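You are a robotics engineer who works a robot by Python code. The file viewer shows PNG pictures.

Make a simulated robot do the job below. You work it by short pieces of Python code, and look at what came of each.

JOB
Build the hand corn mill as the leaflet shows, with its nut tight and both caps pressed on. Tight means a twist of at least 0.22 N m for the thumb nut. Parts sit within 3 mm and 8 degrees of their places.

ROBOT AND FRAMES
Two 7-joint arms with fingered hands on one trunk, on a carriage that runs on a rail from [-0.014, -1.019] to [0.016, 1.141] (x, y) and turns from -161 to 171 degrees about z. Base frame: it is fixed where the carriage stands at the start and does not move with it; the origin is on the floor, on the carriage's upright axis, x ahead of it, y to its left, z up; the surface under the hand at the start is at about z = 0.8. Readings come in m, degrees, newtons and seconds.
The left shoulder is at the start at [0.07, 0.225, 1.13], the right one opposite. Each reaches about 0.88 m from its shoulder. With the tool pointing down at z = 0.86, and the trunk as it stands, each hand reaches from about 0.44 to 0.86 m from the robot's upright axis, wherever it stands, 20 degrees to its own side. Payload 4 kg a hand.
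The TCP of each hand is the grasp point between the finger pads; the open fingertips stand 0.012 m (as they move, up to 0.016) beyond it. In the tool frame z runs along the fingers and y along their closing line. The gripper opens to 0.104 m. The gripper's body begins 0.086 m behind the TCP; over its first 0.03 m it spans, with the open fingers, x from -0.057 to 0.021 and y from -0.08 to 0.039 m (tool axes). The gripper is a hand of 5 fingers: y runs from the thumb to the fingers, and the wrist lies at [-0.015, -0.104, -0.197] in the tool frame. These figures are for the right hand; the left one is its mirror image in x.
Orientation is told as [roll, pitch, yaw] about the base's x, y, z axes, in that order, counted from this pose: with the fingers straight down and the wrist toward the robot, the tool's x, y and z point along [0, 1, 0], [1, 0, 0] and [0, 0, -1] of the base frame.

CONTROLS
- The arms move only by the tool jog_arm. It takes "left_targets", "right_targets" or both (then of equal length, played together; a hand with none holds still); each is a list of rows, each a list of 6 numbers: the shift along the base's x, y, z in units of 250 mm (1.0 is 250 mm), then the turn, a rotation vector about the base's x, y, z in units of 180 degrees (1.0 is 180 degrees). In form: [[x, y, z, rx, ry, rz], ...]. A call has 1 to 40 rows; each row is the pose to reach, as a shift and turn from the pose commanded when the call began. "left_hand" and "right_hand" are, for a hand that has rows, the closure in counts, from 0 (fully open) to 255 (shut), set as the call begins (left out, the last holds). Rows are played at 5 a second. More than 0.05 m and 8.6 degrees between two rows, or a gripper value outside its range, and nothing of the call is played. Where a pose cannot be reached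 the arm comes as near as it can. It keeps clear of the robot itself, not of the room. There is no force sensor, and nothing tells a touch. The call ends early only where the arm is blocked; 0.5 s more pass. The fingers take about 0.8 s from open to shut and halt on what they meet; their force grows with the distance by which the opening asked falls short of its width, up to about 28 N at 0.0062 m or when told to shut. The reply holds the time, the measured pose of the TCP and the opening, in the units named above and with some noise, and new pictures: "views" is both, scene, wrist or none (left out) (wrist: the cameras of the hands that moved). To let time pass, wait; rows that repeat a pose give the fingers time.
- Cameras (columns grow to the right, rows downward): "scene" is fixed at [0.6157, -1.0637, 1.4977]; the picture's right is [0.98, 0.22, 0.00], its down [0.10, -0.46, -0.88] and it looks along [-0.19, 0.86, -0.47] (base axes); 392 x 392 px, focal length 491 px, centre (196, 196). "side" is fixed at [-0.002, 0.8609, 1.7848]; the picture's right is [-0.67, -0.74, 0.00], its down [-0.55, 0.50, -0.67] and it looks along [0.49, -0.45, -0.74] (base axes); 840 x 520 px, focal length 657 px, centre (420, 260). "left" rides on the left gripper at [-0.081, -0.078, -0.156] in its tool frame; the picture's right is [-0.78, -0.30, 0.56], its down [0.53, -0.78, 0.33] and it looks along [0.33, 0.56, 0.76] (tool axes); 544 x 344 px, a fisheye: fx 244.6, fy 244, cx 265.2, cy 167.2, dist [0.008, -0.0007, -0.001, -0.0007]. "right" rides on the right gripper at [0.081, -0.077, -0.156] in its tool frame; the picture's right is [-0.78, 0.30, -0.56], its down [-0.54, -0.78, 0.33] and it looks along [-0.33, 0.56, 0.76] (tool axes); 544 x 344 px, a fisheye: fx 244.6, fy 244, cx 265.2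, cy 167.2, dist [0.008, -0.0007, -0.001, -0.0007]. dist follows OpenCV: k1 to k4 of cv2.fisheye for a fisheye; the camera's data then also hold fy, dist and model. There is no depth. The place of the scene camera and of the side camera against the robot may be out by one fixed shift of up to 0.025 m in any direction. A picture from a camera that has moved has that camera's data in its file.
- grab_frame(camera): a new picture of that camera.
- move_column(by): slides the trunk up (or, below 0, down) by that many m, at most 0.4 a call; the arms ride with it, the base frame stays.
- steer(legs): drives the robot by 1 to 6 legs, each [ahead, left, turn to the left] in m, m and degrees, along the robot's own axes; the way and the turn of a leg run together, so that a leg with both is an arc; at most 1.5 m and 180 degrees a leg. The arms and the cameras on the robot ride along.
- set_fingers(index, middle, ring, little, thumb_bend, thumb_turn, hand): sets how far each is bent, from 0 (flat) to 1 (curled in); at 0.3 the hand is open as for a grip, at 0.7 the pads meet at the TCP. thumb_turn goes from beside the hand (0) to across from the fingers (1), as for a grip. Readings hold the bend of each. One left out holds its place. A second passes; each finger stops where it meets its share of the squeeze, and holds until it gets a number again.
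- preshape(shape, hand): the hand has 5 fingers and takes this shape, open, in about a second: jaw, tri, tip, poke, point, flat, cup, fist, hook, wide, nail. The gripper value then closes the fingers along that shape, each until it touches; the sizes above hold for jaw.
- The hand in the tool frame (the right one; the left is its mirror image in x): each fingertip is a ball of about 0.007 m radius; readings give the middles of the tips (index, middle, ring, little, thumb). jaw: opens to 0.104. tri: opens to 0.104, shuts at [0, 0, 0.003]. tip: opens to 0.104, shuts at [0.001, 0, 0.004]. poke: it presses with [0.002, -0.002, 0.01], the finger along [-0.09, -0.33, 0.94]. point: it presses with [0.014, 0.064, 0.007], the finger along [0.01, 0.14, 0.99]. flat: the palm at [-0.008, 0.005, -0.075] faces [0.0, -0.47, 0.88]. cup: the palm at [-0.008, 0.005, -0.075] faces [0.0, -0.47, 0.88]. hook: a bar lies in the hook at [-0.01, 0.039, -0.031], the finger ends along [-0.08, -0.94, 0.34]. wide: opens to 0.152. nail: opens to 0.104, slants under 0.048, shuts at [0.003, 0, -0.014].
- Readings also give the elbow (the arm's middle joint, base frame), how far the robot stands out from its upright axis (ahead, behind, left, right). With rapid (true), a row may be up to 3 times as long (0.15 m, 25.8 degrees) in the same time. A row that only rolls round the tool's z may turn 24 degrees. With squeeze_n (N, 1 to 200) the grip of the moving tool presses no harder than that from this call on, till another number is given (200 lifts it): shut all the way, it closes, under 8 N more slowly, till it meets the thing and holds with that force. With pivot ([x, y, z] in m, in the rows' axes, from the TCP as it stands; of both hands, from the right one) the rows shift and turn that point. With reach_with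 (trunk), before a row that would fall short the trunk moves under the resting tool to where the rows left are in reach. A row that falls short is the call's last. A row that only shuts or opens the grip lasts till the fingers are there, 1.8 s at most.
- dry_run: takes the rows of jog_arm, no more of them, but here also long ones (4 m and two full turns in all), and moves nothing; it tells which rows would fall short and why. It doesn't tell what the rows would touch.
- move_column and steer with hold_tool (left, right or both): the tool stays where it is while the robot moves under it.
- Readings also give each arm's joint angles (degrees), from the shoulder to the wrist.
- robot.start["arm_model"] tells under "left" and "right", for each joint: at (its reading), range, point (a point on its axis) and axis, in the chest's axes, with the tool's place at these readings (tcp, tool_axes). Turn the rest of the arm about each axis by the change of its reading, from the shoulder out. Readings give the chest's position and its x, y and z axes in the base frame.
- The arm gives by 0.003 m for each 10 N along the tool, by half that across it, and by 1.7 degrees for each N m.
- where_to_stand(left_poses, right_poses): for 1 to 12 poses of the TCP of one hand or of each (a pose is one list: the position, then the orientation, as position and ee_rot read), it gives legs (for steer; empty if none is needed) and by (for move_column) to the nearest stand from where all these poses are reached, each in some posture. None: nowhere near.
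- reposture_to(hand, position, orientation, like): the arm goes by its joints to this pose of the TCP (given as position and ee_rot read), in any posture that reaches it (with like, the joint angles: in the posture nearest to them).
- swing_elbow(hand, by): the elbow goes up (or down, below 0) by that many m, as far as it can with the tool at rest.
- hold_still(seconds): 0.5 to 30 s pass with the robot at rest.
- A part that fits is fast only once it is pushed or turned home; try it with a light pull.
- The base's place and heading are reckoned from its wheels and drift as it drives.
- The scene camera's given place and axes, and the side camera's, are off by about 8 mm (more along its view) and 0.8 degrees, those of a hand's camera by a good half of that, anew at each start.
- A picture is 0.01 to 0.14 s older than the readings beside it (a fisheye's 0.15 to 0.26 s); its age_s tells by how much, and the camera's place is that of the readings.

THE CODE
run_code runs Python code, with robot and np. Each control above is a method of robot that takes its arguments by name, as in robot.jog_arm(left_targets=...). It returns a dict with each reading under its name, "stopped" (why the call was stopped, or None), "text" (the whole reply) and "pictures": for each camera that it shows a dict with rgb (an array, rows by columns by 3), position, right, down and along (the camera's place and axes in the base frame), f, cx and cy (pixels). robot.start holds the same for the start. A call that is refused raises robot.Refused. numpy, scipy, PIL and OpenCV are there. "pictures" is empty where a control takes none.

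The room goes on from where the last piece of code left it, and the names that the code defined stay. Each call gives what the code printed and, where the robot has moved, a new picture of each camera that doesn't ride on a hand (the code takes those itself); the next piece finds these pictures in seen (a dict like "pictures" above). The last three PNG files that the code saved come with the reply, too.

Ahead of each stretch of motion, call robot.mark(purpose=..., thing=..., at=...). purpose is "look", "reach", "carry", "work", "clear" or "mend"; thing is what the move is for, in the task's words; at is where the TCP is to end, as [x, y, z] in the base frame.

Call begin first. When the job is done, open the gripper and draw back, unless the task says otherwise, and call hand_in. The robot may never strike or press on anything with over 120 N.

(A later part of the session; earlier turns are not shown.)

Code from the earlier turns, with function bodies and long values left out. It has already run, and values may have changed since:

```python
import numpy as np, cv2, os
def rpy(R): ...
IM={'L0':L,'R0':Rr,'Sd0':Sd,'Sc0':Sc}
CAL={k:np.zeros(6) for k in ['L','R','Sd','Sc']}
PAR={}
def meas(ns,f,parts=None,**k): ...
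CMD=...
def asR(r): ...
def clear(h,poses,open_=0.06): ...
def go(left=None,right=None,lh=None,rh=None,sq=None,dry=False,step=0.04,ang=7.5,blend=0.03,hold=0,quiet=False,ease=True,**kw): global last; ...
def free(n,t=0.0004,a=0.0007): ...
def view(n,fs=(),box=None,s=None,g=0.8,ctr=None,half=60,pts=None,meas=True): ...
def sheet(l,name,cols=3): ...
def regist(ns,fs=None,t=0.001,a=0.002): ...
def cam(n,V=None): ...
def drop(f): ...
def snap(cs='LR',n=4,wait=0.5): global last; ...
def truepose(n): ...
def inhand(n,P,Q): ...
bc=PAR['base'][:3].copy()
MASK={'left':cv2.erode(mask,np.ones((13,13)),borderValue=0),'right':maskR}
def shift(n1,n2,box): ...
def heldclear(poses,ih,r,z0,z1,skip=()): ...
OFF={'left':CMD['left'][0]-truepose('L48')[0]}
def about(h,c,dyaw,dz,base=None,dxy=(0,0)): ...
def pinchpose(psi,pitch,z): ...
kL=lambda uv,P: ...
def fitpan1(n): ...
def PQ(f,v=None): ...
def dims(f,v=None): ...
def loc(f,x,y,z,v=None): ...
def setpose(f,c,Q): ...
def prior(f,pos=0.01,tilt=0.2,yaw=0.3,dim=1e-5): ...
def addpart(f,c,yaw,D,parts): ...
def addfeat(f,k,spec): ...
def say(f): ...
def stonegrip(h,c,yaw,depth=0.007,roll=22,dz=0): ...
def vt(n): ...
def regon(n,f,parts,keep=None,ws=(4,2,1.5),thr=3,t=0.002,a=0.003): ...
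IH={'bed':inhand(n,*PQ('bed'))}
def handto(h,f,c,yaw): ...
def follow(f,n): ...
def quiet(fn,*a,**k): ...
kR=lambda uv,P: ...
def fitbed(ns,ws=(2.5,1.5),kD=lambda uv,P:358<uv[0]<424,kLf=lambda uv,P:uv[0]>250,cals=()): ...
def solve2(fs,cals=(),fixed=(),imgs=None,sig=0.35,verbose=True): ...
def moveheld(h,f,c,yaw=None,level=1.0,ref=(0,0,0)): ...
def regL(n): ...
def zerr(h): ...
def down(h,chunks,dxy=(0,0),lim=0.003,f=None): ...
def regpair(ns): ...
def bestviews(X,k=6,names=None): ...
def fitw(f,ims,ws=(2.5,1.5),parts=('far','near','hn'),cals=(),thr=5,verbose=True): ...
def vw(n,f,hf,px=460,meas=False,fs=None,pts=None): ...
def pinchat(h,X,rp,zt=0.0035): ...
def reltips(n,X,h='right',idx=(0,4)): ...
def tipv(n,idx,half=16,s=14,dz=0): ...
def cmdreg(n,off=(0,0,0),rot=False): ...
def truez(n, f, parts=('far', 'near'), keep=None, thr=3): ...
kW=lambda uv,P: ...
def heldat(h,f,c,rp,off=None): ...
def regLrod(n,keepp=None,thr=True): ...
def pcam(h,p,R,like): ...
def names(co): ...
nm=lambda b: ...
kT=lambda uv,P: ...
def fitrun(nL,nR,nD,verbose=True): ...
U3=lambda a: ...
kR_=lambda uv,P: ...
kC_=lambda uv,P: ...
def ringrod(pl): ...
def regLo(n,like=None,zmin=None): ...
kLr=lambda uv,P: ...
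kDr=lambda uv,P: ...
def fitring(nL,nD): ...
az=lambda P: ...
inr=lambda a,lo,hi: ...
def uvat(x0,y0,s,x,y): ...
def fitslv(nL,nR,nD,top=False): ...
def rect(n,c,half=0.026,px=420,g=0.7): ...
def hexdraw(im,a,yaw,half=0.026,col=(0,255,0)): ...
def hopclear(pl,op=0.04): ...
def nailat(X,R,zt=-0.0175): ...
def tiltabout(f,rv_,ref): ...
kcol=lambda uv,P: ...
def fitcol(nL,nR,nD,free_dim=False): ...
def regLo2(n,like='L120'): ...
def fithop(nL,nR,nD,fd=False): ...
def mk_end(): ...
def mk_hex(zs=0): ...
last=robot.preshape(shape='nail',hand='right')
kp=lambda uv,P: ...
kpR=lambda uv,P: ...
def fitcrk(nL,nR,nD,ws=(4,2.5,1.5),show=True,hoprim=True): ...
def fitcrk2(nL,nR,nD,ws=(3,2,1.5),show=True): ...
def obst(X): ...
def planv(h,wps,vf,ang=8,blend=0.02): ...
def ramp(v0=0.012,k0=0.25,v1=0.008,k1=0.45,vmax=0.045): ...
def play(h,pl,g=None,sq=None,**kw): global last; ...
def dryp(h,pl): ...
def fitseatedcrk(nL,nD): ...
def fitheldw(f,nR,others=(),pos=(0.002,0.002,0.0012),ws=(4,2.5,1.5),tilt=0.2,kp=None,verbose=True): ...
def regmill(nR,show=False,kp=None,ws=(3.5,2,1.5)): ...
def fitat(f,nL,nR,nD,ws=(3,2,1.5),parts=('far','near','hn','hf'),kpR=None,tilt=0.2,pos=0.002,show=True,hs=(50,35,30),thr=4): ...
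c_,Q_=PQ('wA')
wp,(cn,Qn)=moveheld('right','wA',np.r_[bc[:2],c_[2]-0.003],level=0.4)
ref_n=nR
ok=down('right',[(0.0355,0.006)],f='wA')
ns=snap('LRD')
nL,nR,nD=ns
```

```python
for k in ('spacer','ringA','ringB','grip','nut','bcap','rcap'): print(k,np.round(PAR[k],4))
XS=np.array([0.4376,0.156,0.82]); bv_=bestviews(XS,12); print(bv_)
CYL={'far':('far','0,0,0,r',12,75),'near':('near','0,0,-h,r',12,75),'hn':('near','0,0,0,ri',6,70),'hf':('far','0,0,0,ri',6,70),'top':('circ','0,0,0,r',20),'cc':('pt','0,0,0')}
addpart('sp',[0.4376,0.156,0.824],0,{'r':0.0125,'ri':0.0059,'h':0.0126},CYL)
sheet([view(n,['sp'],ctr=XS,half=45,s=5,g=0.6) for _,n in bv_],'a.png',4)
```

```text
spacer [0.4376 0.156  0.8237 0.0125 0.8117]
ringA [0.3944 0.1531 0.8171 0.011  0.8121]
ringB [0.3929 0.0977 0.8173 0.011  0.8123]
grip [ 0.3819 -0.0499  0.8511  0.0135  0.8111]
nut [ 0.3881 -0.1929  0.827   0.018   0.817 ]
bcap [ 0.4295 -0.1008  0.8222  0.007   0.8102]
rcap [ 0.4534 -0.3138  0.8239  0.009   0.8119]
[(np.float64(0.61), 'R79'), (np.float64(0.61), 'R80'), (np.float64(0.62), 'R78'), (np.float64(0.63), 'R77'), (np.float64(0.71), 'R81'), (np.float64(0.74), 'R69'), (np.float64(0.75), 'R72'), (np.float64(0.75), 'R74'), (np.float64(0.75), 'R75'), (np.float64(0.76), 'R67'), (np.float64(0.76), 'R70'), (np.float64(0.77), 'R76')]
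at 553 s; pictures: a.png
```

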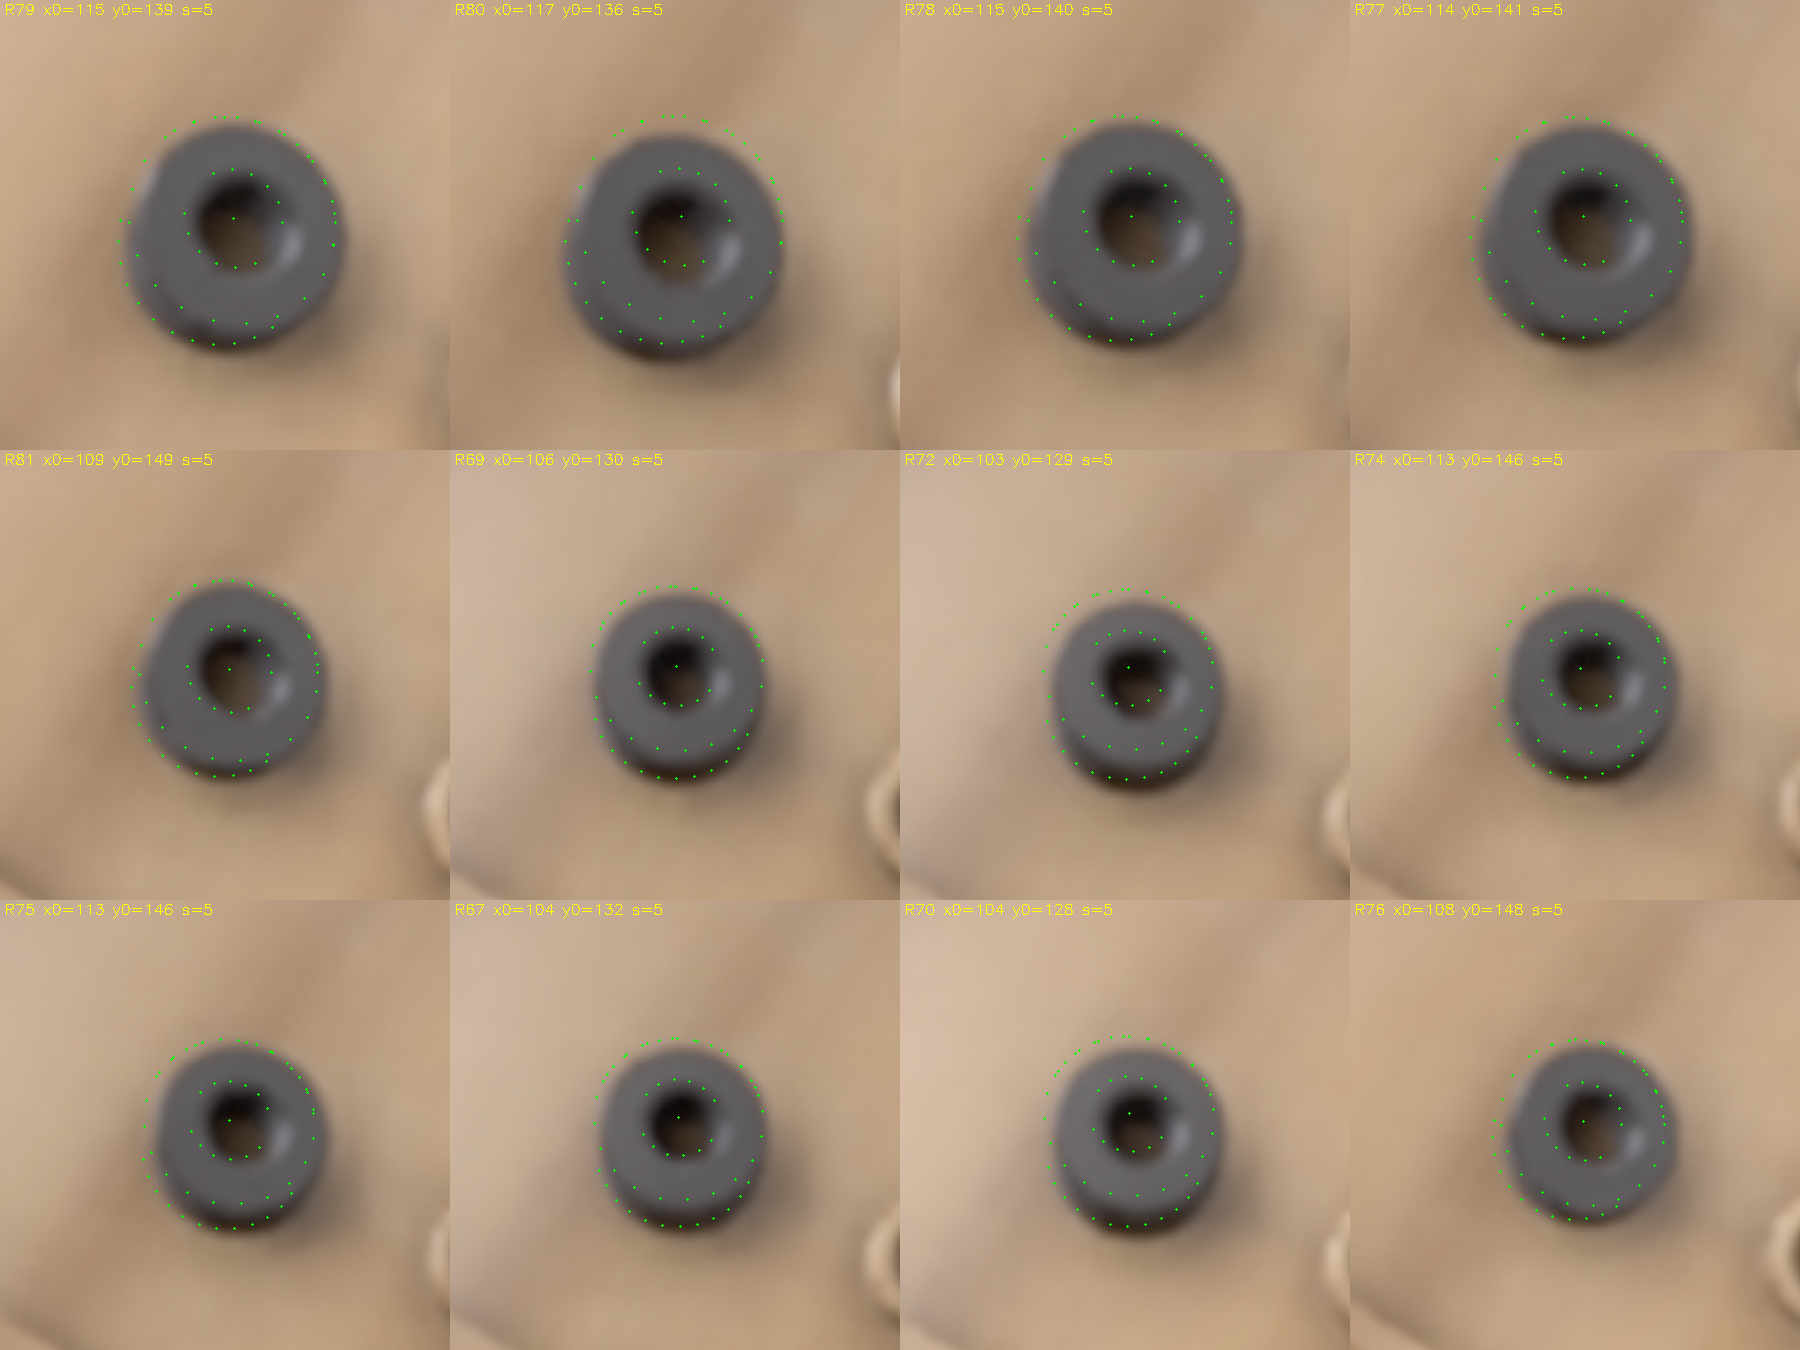

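```python
PAR['sp'][:3]=[0.4372,0.1553,0.824]; PAR['sp'][6]=0.0127
OFF['right']=np.array([0.0,-0.001,0.0])
p0,Rc=CMD['right']
Rw=asR([0,0,40]); pw=nailat(np.r_[PAR['sp'][:2],0.8185],Rw); pw[2]=0.828
W=[(p0+[0,0,0.085],Rc),(np.array([0.465,0.38,1.06]),[4,1,40]),(np.array([0.442,0.19,0.91]),Rw),(pw+[0,0,0.02],Rw),(pw,Rw)]
pl=[(p0,Rc)]*2+planv('right',W,ramp(),8,0.015)
print(clear('right',pl[6:],0.03))
if dryp('right',pl+[(pw-[0,0,0.028],Rw)]):
    robot.mark(purpose='clear',thing='steel washer',at=[float(x) for x in p0+[0,0,0.085]])
    play('right',pl[:2],g=160)
    print(last['right_opening'])
    ns=snap('L',wait=0.5); nL=ns[0]; regLo2(nL)
    PAR['wA'][:5]=[bc[0],bc[1],0.9915,0,0]
    sheet([view(nL,['wA'],ctr=PQ('wA')[0],half=35,s=12,g=0.7)],'a.png',2)
```

```text
{'table': (0.014, 11, 23), 'rod': (0.018, 0, 14)}
19 rows: every row is in reach
right 
t 556.5 right pos [0.4768, 0.489, 0.9845] err mm [-0.2  1.   0.9] rot [9.0, 3.1, 40.1] open 0.0399 q [89.4, -0.1, -100.3, 89.7, -116.2, 53.5, -116.2]
0.0399
L145 tcp from cam [0.4771 0.656  1.0202] [-22.2   -0.47 -60.04] minus cmd mm [ 0.7 -1.5  0.2]
left picture moved (array([-0.14, -0.31]), 0.969) (array([-0.02, -0.08]), 0.974)
at 557 s; pictures: scene, side, a.png
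```

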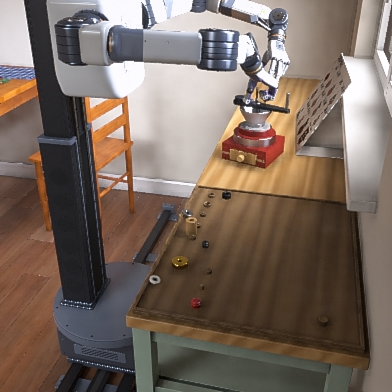

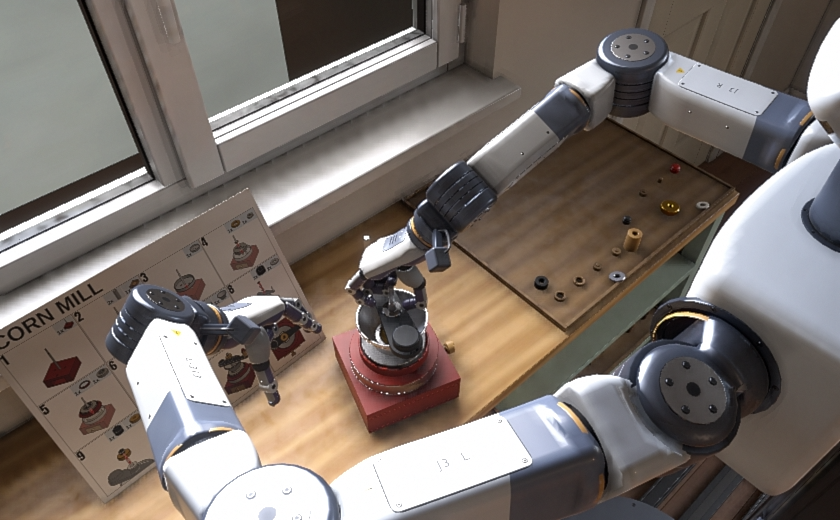

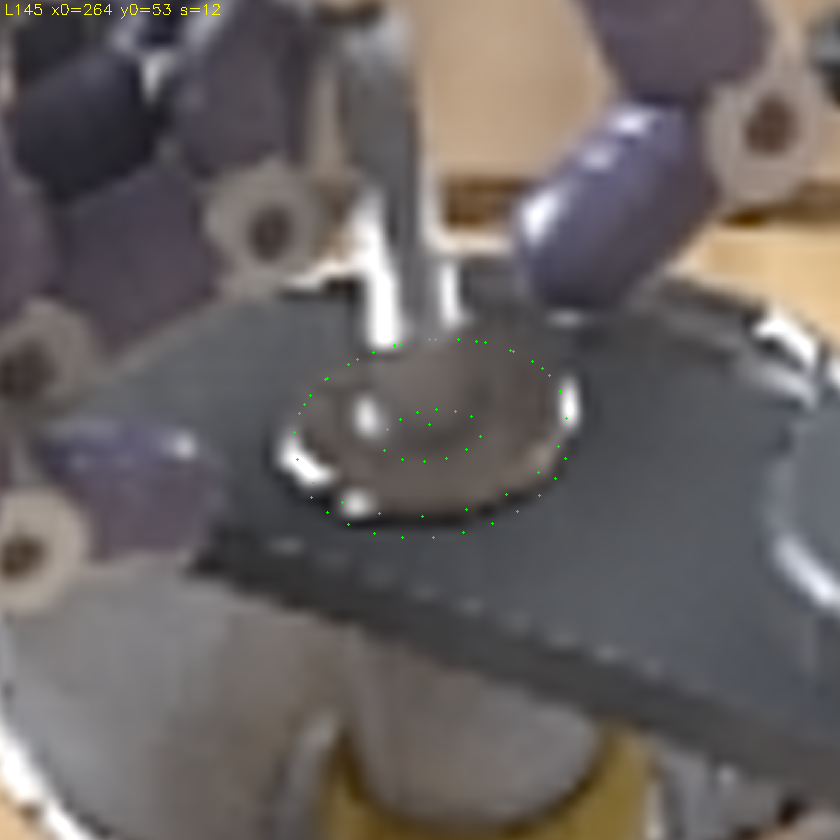

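```python
pl=pl[2:]
robot.mark(purpose='reach',thing='black spacer',at=[0.437,0.155,0.802])
play('right',pl)
ns=snap('LRD'); nL,nR,nD=ns; regLo2(nL); cmdreg(nR,OFF['right'])
sheet([view(nR,['sp'],box=(150,100,370,300),s=4,g=0.6),view(nL,['wA'],ctr=PQ('wA')[0],half=35,s=12,g=0.7),view(nD,['wA'],ctr=PQ('wA')[0],half=30,s=14,g=0.7)],'a.png',2)
```

```text
t 560.8 right pos [0.4378, 0.1546, 0.8296] err mm [-0.4  0.7  1.6] rot [0.7, 0.1, 40.3] open 0.0377 q [74.9, 51.8, -115.4, 120.0, -154.4, 38.3, -119.5]
L146 tcp from cam [0.477  0.6559 1.0203] [-22.19  -0.48 -60.04] minus cmd mm [ 0.6 -1.6  0.3]
R146 tcp from cam [0.4382 0.155  0.8292] [ 0.53 -0.07 40.1 ] minus cmd mm [-0.1  1.1  1.2]
left picture moved (array([-0.18, -0.26]), 0.972) (array([ 0.01, -0.07]), 0.976)
at 562 s; pictures: scene, side, a.png
```

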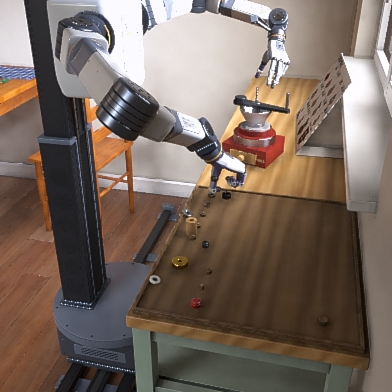

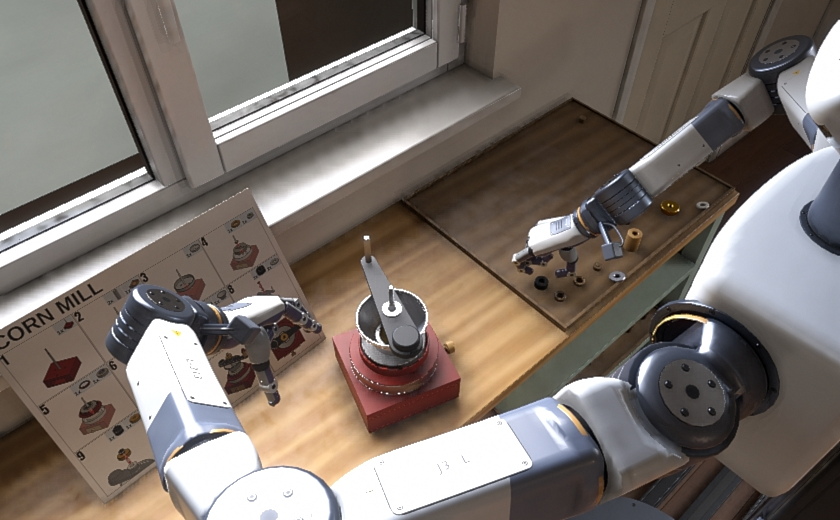

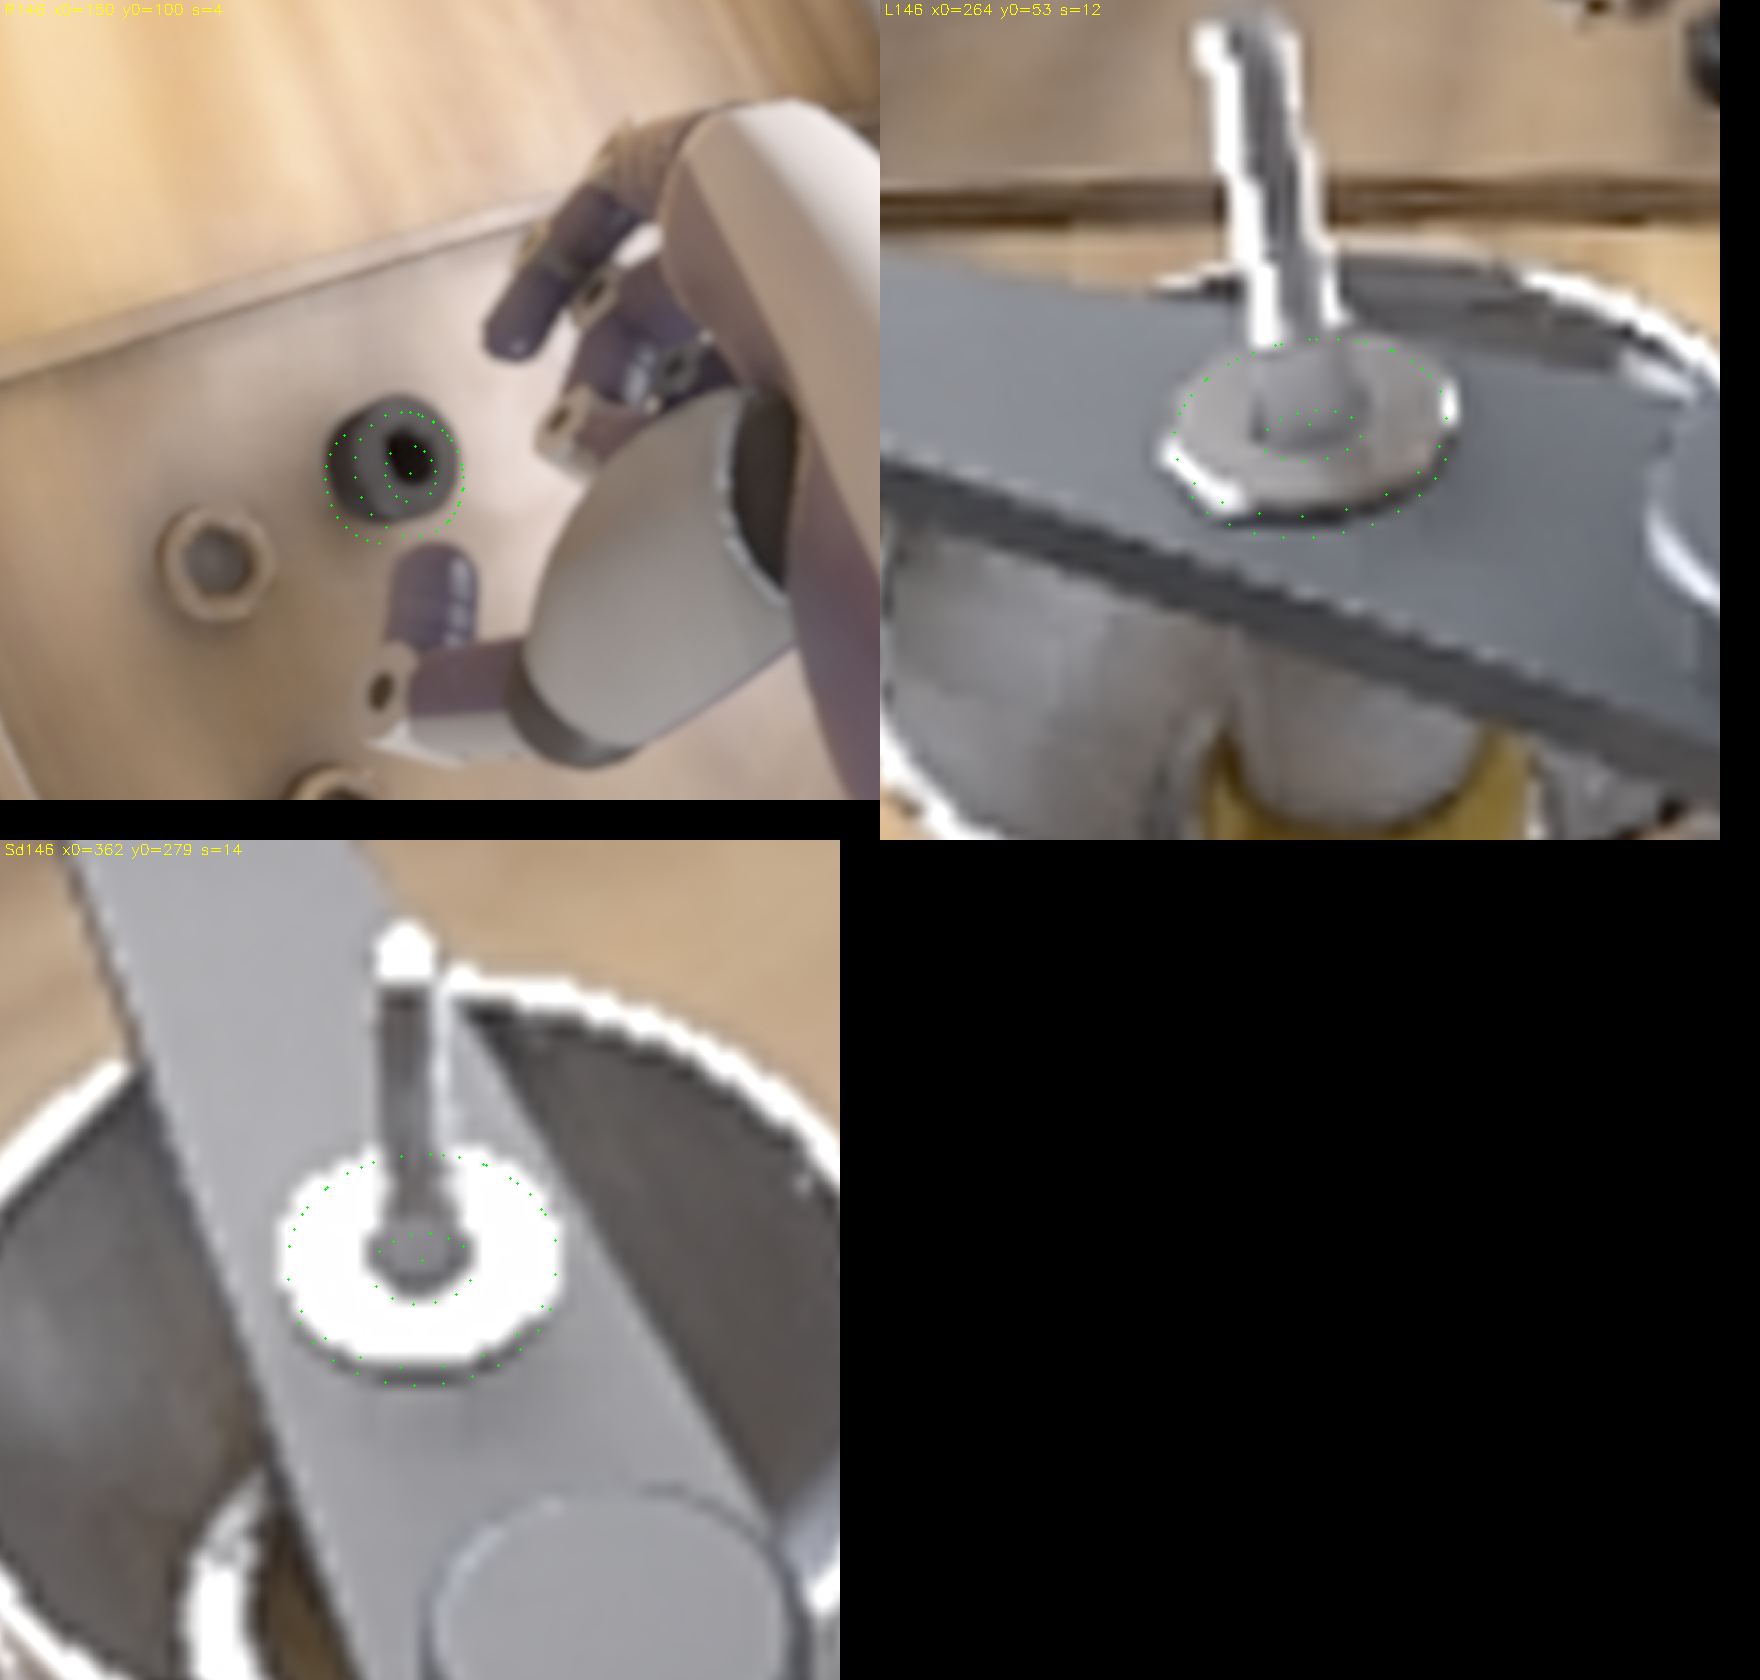

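```python
PAR['wA'][2]=0.9925
p_,R_=truepose(nR); CAL[nR][2]+=0.829-p_[2]
PAR['sp'][:2]+=np.array([0.002,0.002])
prior('sp',[0.004,0.004,1e-5],1e-5,1e-5,1e-5); drop('sp')
fitw('sp',[nR],ws=(4,2.5,1.5),thr=3,parts=('far','near','hn'))
p_,R_=truepose(nR); c_=PQ('sp')[0]
print('in tool',np.round((c_-p_)@R_*1000,1)); reltips(nR,c_); print(np.round(np.array(last['right_fingertips'])*1000,1)[[0,4]].tolist())
sheet([view(nR,['sp'],ctr=c_,half=40,s=10,g=0.7)],'a.png',2)
```

```text
sp [439.1 158.7 824.    0.    0.    0. ] +- [0.1 0.1 0.  0.  0.  0. ]
{('R146', 'sp'): (30, 0.12)}
sp c [0.4391 0.1587 0.824 ] from rod mm [ -35.1 -329.7] axis deg [ 0. -0.] yaw 0.0 {'r': np.float64(12.7), 'ri': np.float64(5.9), 'h': np.float64(12.6)}
in tool [2.3 3.1 5. ]
tips rel mm [[ 18.9  13.3  18.5]
 [-22.4 -20.8  19.6]] cmd-true [ 0. -1. -1.]
[[0.5, 26.2, -13.5], [1.0, -27.4, -14.6]]
at 562 s; pictures: a.png
```

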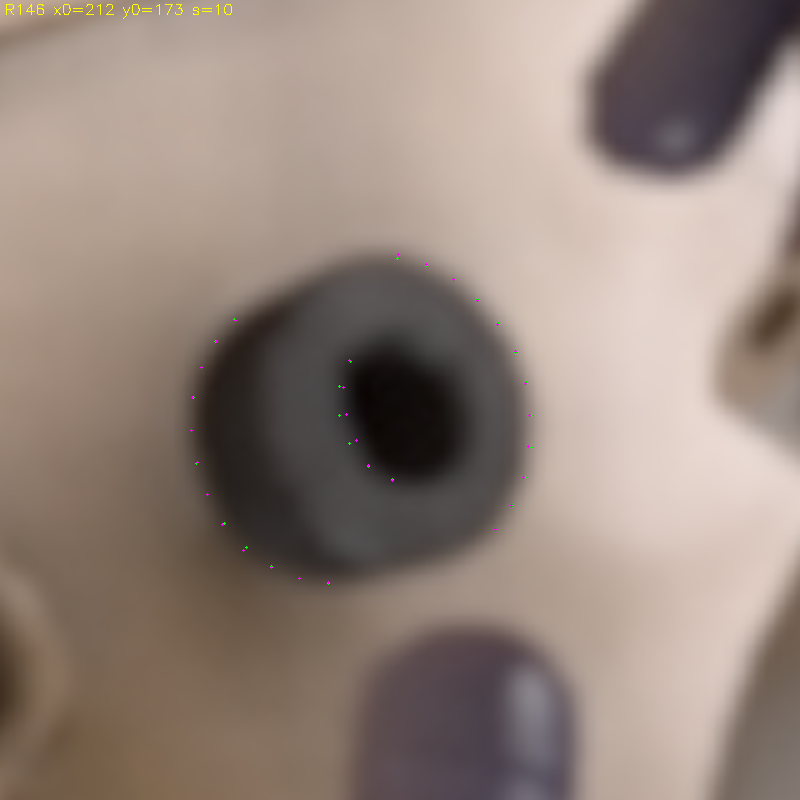

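```python
p0,Rc=CMD['right']
d_=Rc@np.array([0.0,0.0034,0]); tg=np.r_[p0[:2]+d_[:2],0.802]
go(right=[(np.r_[tg[:2],0.821],None),(tg,None)],step=0.006,blend=0.003)
print(zerr('right'),last['right_opening'])
go(right=[(tg,None)],rh=255,sq=9,hold=0)
print(zerr('right'),last['right_opening'],np.round(np.array(last['right_fingertips'])*1000,1)[[0,4]].tolist())
if 0.018<last['right_opening']<0.032:
    robot.mark(purpose='carry',thing='black spacer',at=[0.474,0.488,0.985])
    go(right=[(tg+[0,0,0.024],None)],step=0.008)
    print(last['right_opening'],np.round(np.array(last['right_fingertips'])*1000,1)[[0,4]].tolist())
ns=snap('RC'); nR=ns[0]; cmdreg(nR,OFF['right'])
p_,R_=truepose(nR); setpose('sp',p_+R_@np.array([0.0025,-0.0005,-0.0215]),np.eye(3)); drop('sp')
sheet([view(nR,['sp'],box=(200,140,340,280),s=6,g=0.7),view(ns[1],['sp'],ctr=tg+[0,0,0.03],half=35,s=12)],'a.png',2)
```

```text
t 565.6 right pos [0.4392, 0.1583, 0.802] err mm [-1.6  2.3  0. ] rot [0.6, 0.1, 40.1] open 0.0377 q [70.8, 49.8, -114.6, 116.0, -158.0, 36.8, -118.1]
0.0 0.0377
t 567.1 right pos [0.4392, 0.1583, 0.802] err mm [-1.6  2.3  0. ] rot [0.6, 0.1, 40.1] open 0.0205 q [70.8, 49.8, -114.6, 116.0, -158.0, 36.8, -118.1]
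0.0 0.0205 [[3.6, 16.6, -13.6], [2.8, -19.7, -15.0]]
t 568.2 right pos [0.4414, 0.1584, 0.826] err mm [ 0.6  2.4 -0. ] rot [0.5, 0.0, 40.1] open 0.0192 q [74.4, 50.8, -115.4, 118.8, -154.9, 38.0, -119.0]
0.0192 [[2.9, 16.1, -13.2], [1.7, -19.6, -14.8]]
R147 tcp from cam [0.4398 0.1595 0.8267] [ 0.55 -0.02 40.18] minus cmd mm [-1.1  3.5  0.7]
at 569 s; pictures: scene, side, a.png
```

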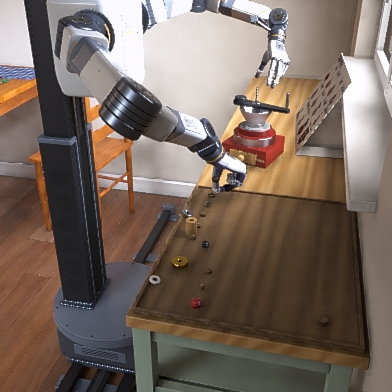

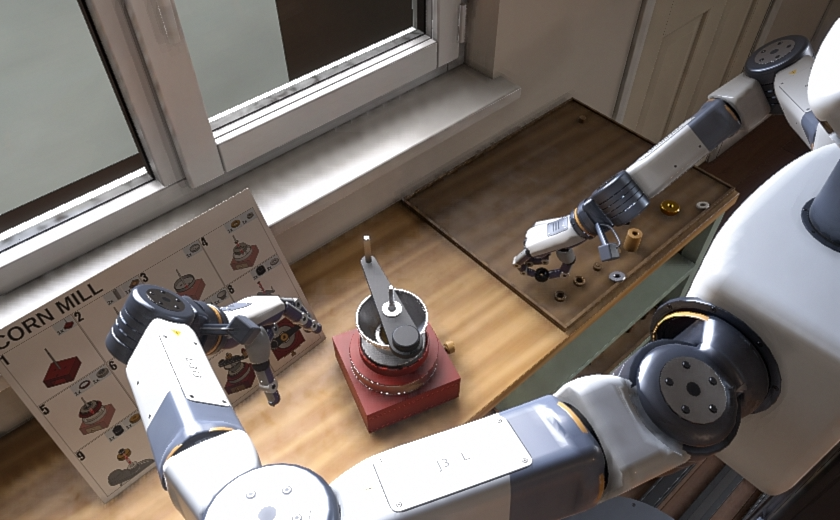

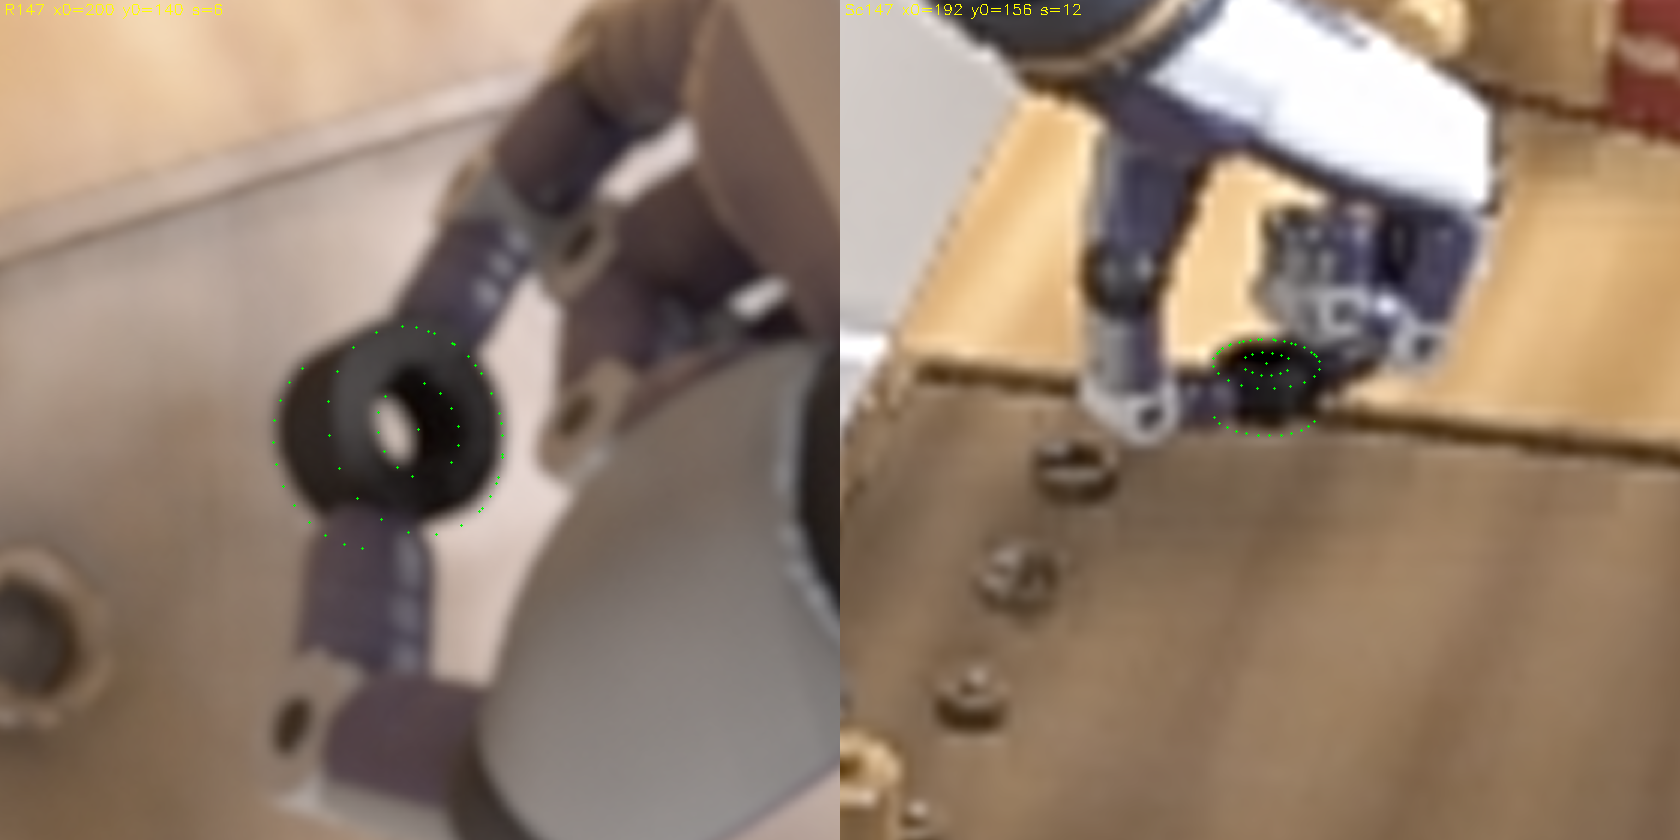

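```python
prior('sp',[0.002,0.002,0.001],0.1,1e-5,1e-5)
for w in (3,2,1.5):
    meas([nR],'sp',['far','near'],w=w,thr=3,keep=lambda uv,P: not(uv[1]>222 and 250<uv[0]<274) and not(uv[1]<200 and 264<uv[0]<283)); solve2(['sp'],verbose=False)
say('sp'); IH['sp']=inhand(nR,*PQ('sp')); print(np.round(IH['sp'][0]*1000,1),np.round(np.degrees(IH['sp'][1][:2,2]),1))
OFF['right']=np.array([0.0015,-0.0013,0.0])
pT,RT_=heldat('right','sp',np.r_[bc[:2],1.045+0.014+0.0126],[4,0,40])
p0,Rc=CMD['right']
W=[(p0+[0,0.005,0.05],Rc),(np.array([0.455,0.27,1.03]),[2,0,40]),(pT+[0,-0.07,0.018],RT_),(pT+[0,0,0.008],RT_),(pT,RT_)]
pl=planv('right',W,ramp(0.018,0.25,0.006,0.3,0.045),8,0.025); print(len(pl),clear('right',pl,0.025))
print(heldclear(pl,IH['sp'],0.0127,-0.0126,0))
if dryp('right',pl+[(pT-[0,0,0.04],RT_),(pT-[0,0,0.066],RT_)]):
    ref_n=nR
    play('right',pl); print(last['right_opening'])
    ns=snap('LRD'); nL,nR,nD=ns; regLo2(nL); cmdreg(nR,OFF['right']); regmill(nR); follow('sp',nR); say('sp')
    fitat('sp',nL,nR,nD,parts=('far','near'),tilt=0.1)
```

```text
sp c [0.4401 0.1599 0.8474] from rod mm [ -34.1 -328.5] axis deg [-0.5  2.4] yaw 0.0 {'r': np.float64(12.7), 'ri': np.float64(5.9), 'h': np.float64(12.6)}
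[  2.9   1.2 -21.4] [2.7 1.2]
16 {'table': (0.032, 0, 23), 'rod': (0.011, 13, 14)}
{'rod': (0.013, 15)}
18 rows: every row is in reach
right 
t 574.8 right pos [0.476, 0.4852, 1.0522] err mm [0.4 0.  2.1] rot [4.2, 0.0, 40.2] open 0.0192 q [98.7, -0.1, -98.0, 94.0, -113.3, 58.6, -114.5]
0.0192
L148 tcp from cam [0.4771 0.6559 1.0202] [-22.2   -0.47 -60.03] minus cmd mm [ 0.7 -1.6  0.2]
R148 tcp from cam [0.4744 0.4861 1.052 ] [ 4.12  0.01 40.12] minus cmd mm [-1.2  0.9  1.9]
left picture moved (array([-0.25, -0.28]), 0.969) (array([-0.02, -0.14]), 0.974)
reg R148 cmd-true [ 2.8  0.1 -4.6] [ 4.13 -0.12 40.15]
sp c [0.4728 0.4868 1.0762] from rod mm [-1.3 -1.5] axis deg [ 1.7 -0.4] yaw 0.0 {'r': np.float64(12.7), 'ri': np.float64(5.9), 'h': np.float64(12.6)}
sp [ 474.6  487.2 1073.   -16.1    3.3    0.1] +- [ 0.3  0.3  0.2 22.  30.9  0. ]
{('R148', 'sp'): (12, 0.7), ('L148', 'sp'): (16, 0.2), ('Sd148', 'sp'): (16, 0.33)}
sp c [0.4746 0.4872 1.073 ] from rod mm [ 0.4 -1.1] axis deg [0.2 0.9] yaw 0.0 {'r': np.float64(12.7), 'ri': np.float64(5.9), 'h': np.float64(12.6)}
in hand [  1.8   2.8 -18.2] axis [4.7 0.9]
at 576 s; pictures: scene, side, a.png
```

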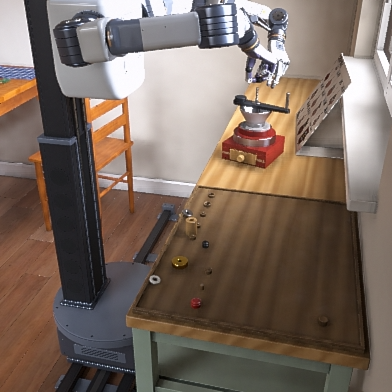

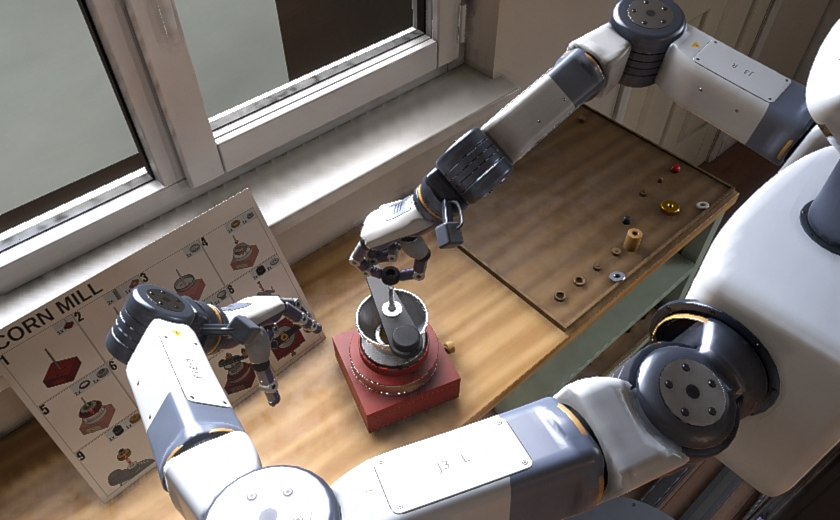

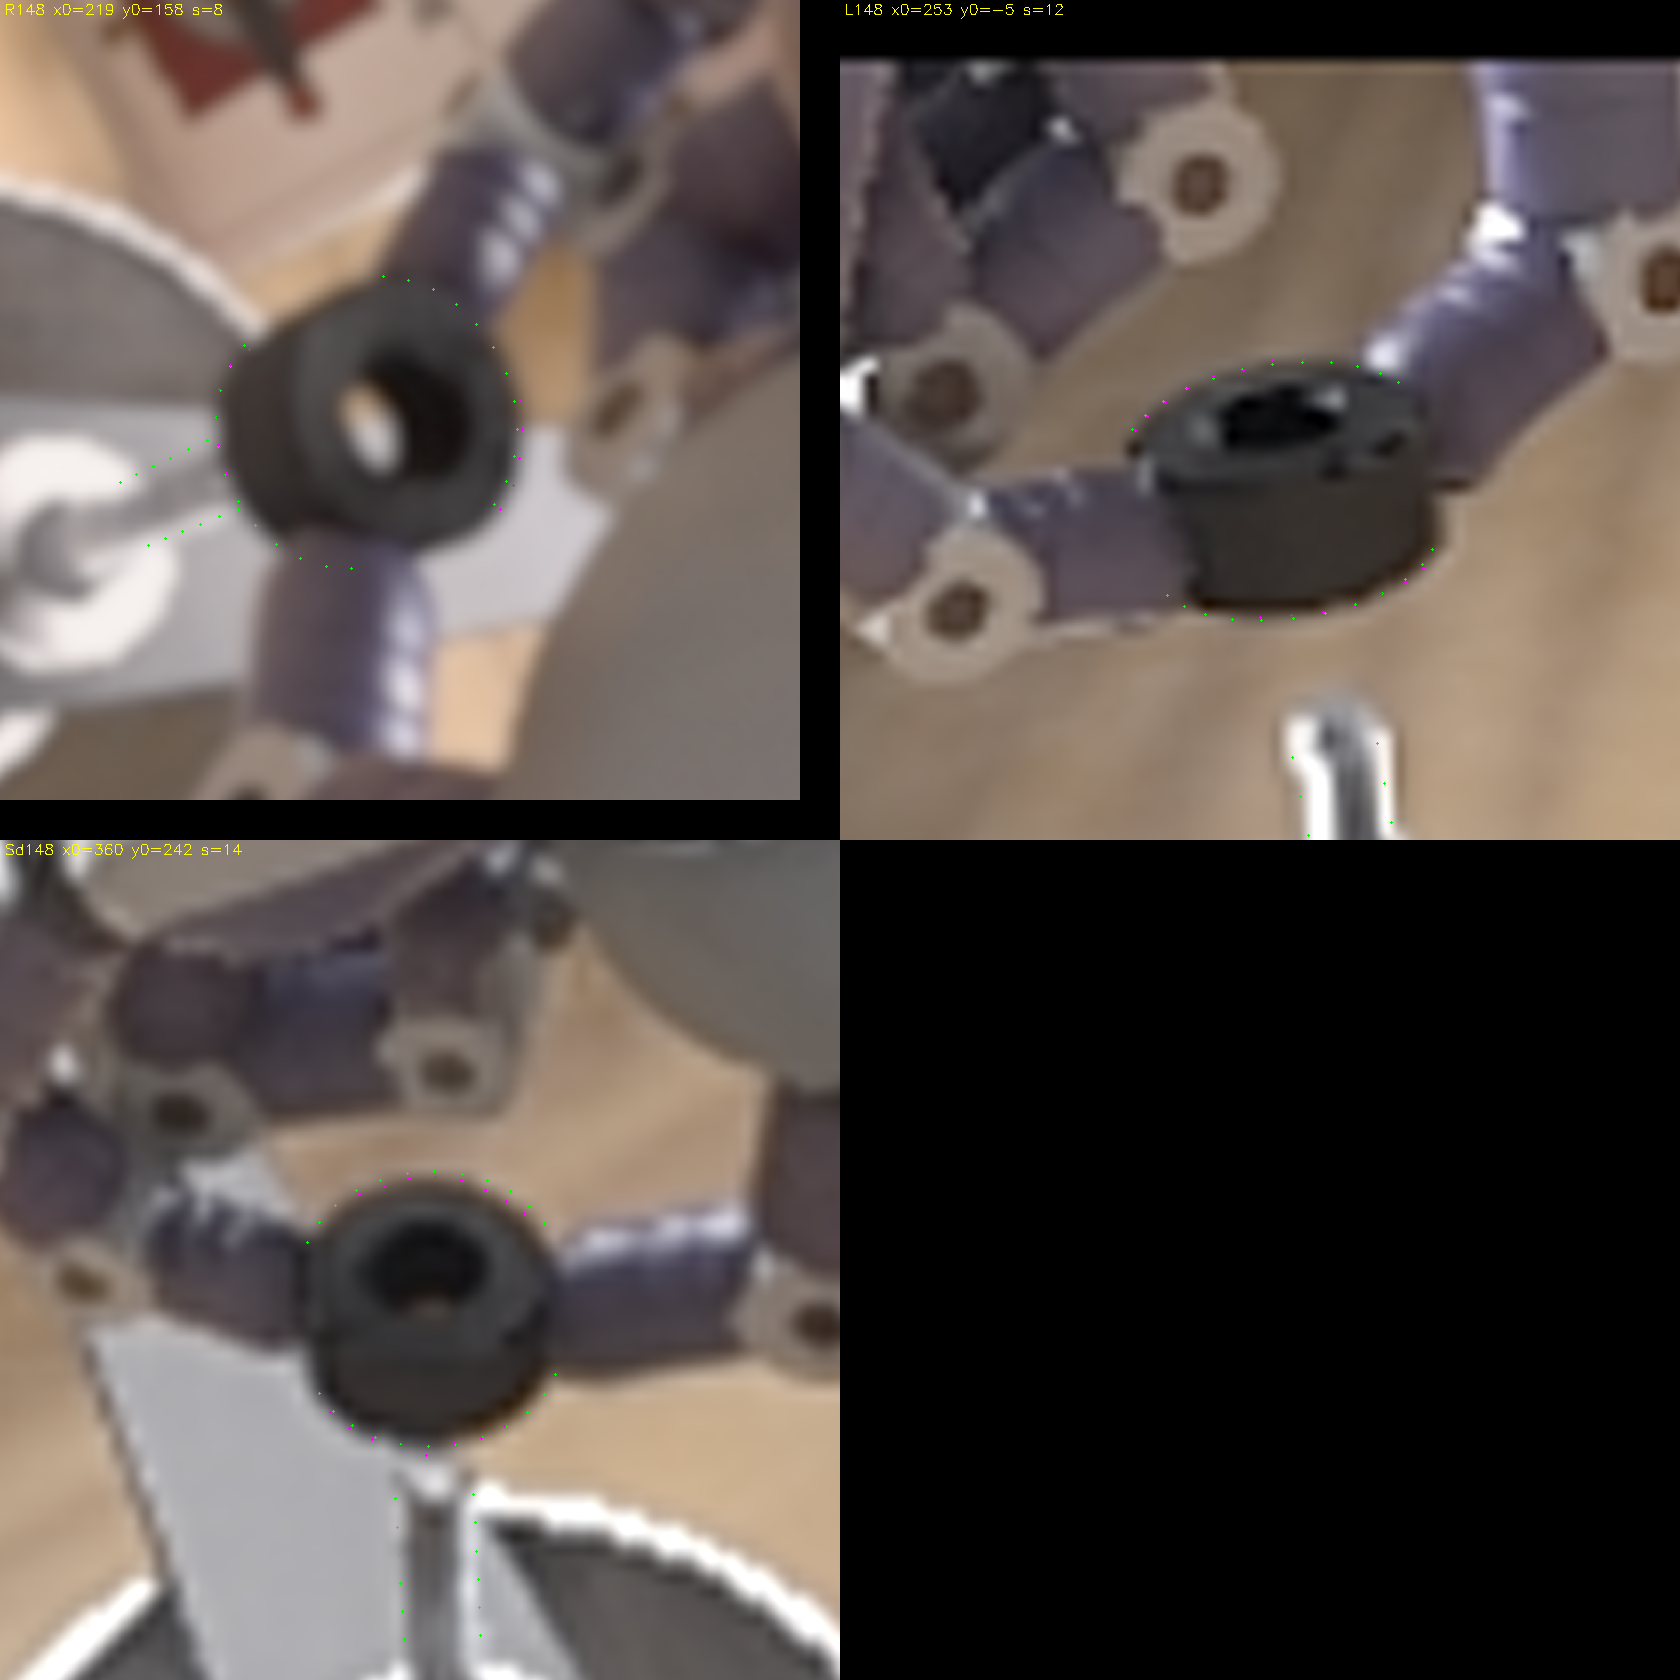

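```python
OFF['right']=np.array([0.0015,-0.0005,-0.002])
c_,Q_=PQ('sp'); dxy=bc[:2]-c_[:2]
ok=down('right',[(0.028,0.005)],dxy=dxy,f='sp',lim=0.004)
print(ok,zerr('right'),last['right_opening'])
drop('sp'); ns=snap('LD'); nL,nD=ns; regLo2(nL)
sheet([view(n,['sp','thr'],ctr=PQ('sp')[0],half=h_,s=int(840/2/h_),g=0.7) for n,h_ in zip((nL,nD),(35,30))],'a.png',2)
```

```text
t 579.8 right pos [0.476, 0.4883, 1.0239] err mm [0.8 2.  1.8] rot [4.1, 0.0, 40.1] open 0.0192 q [96.1, -0.8, -100.2, 93.4, -116.7, 56.9, -112.9]
True 0.0018273135864326218 0.0192
L149 tcp from cam [0.4771 0.6558 1.0203] [-22.19  -0.46 -60.03] minus cmd mm [ 0.7 -1.7  0.3]
left picture moved (array([-0.23, -0.26]), 0.968) (array([-0.04, -0.07]), 0.975)
at 581 s; pictures: scene, side, a.png
```

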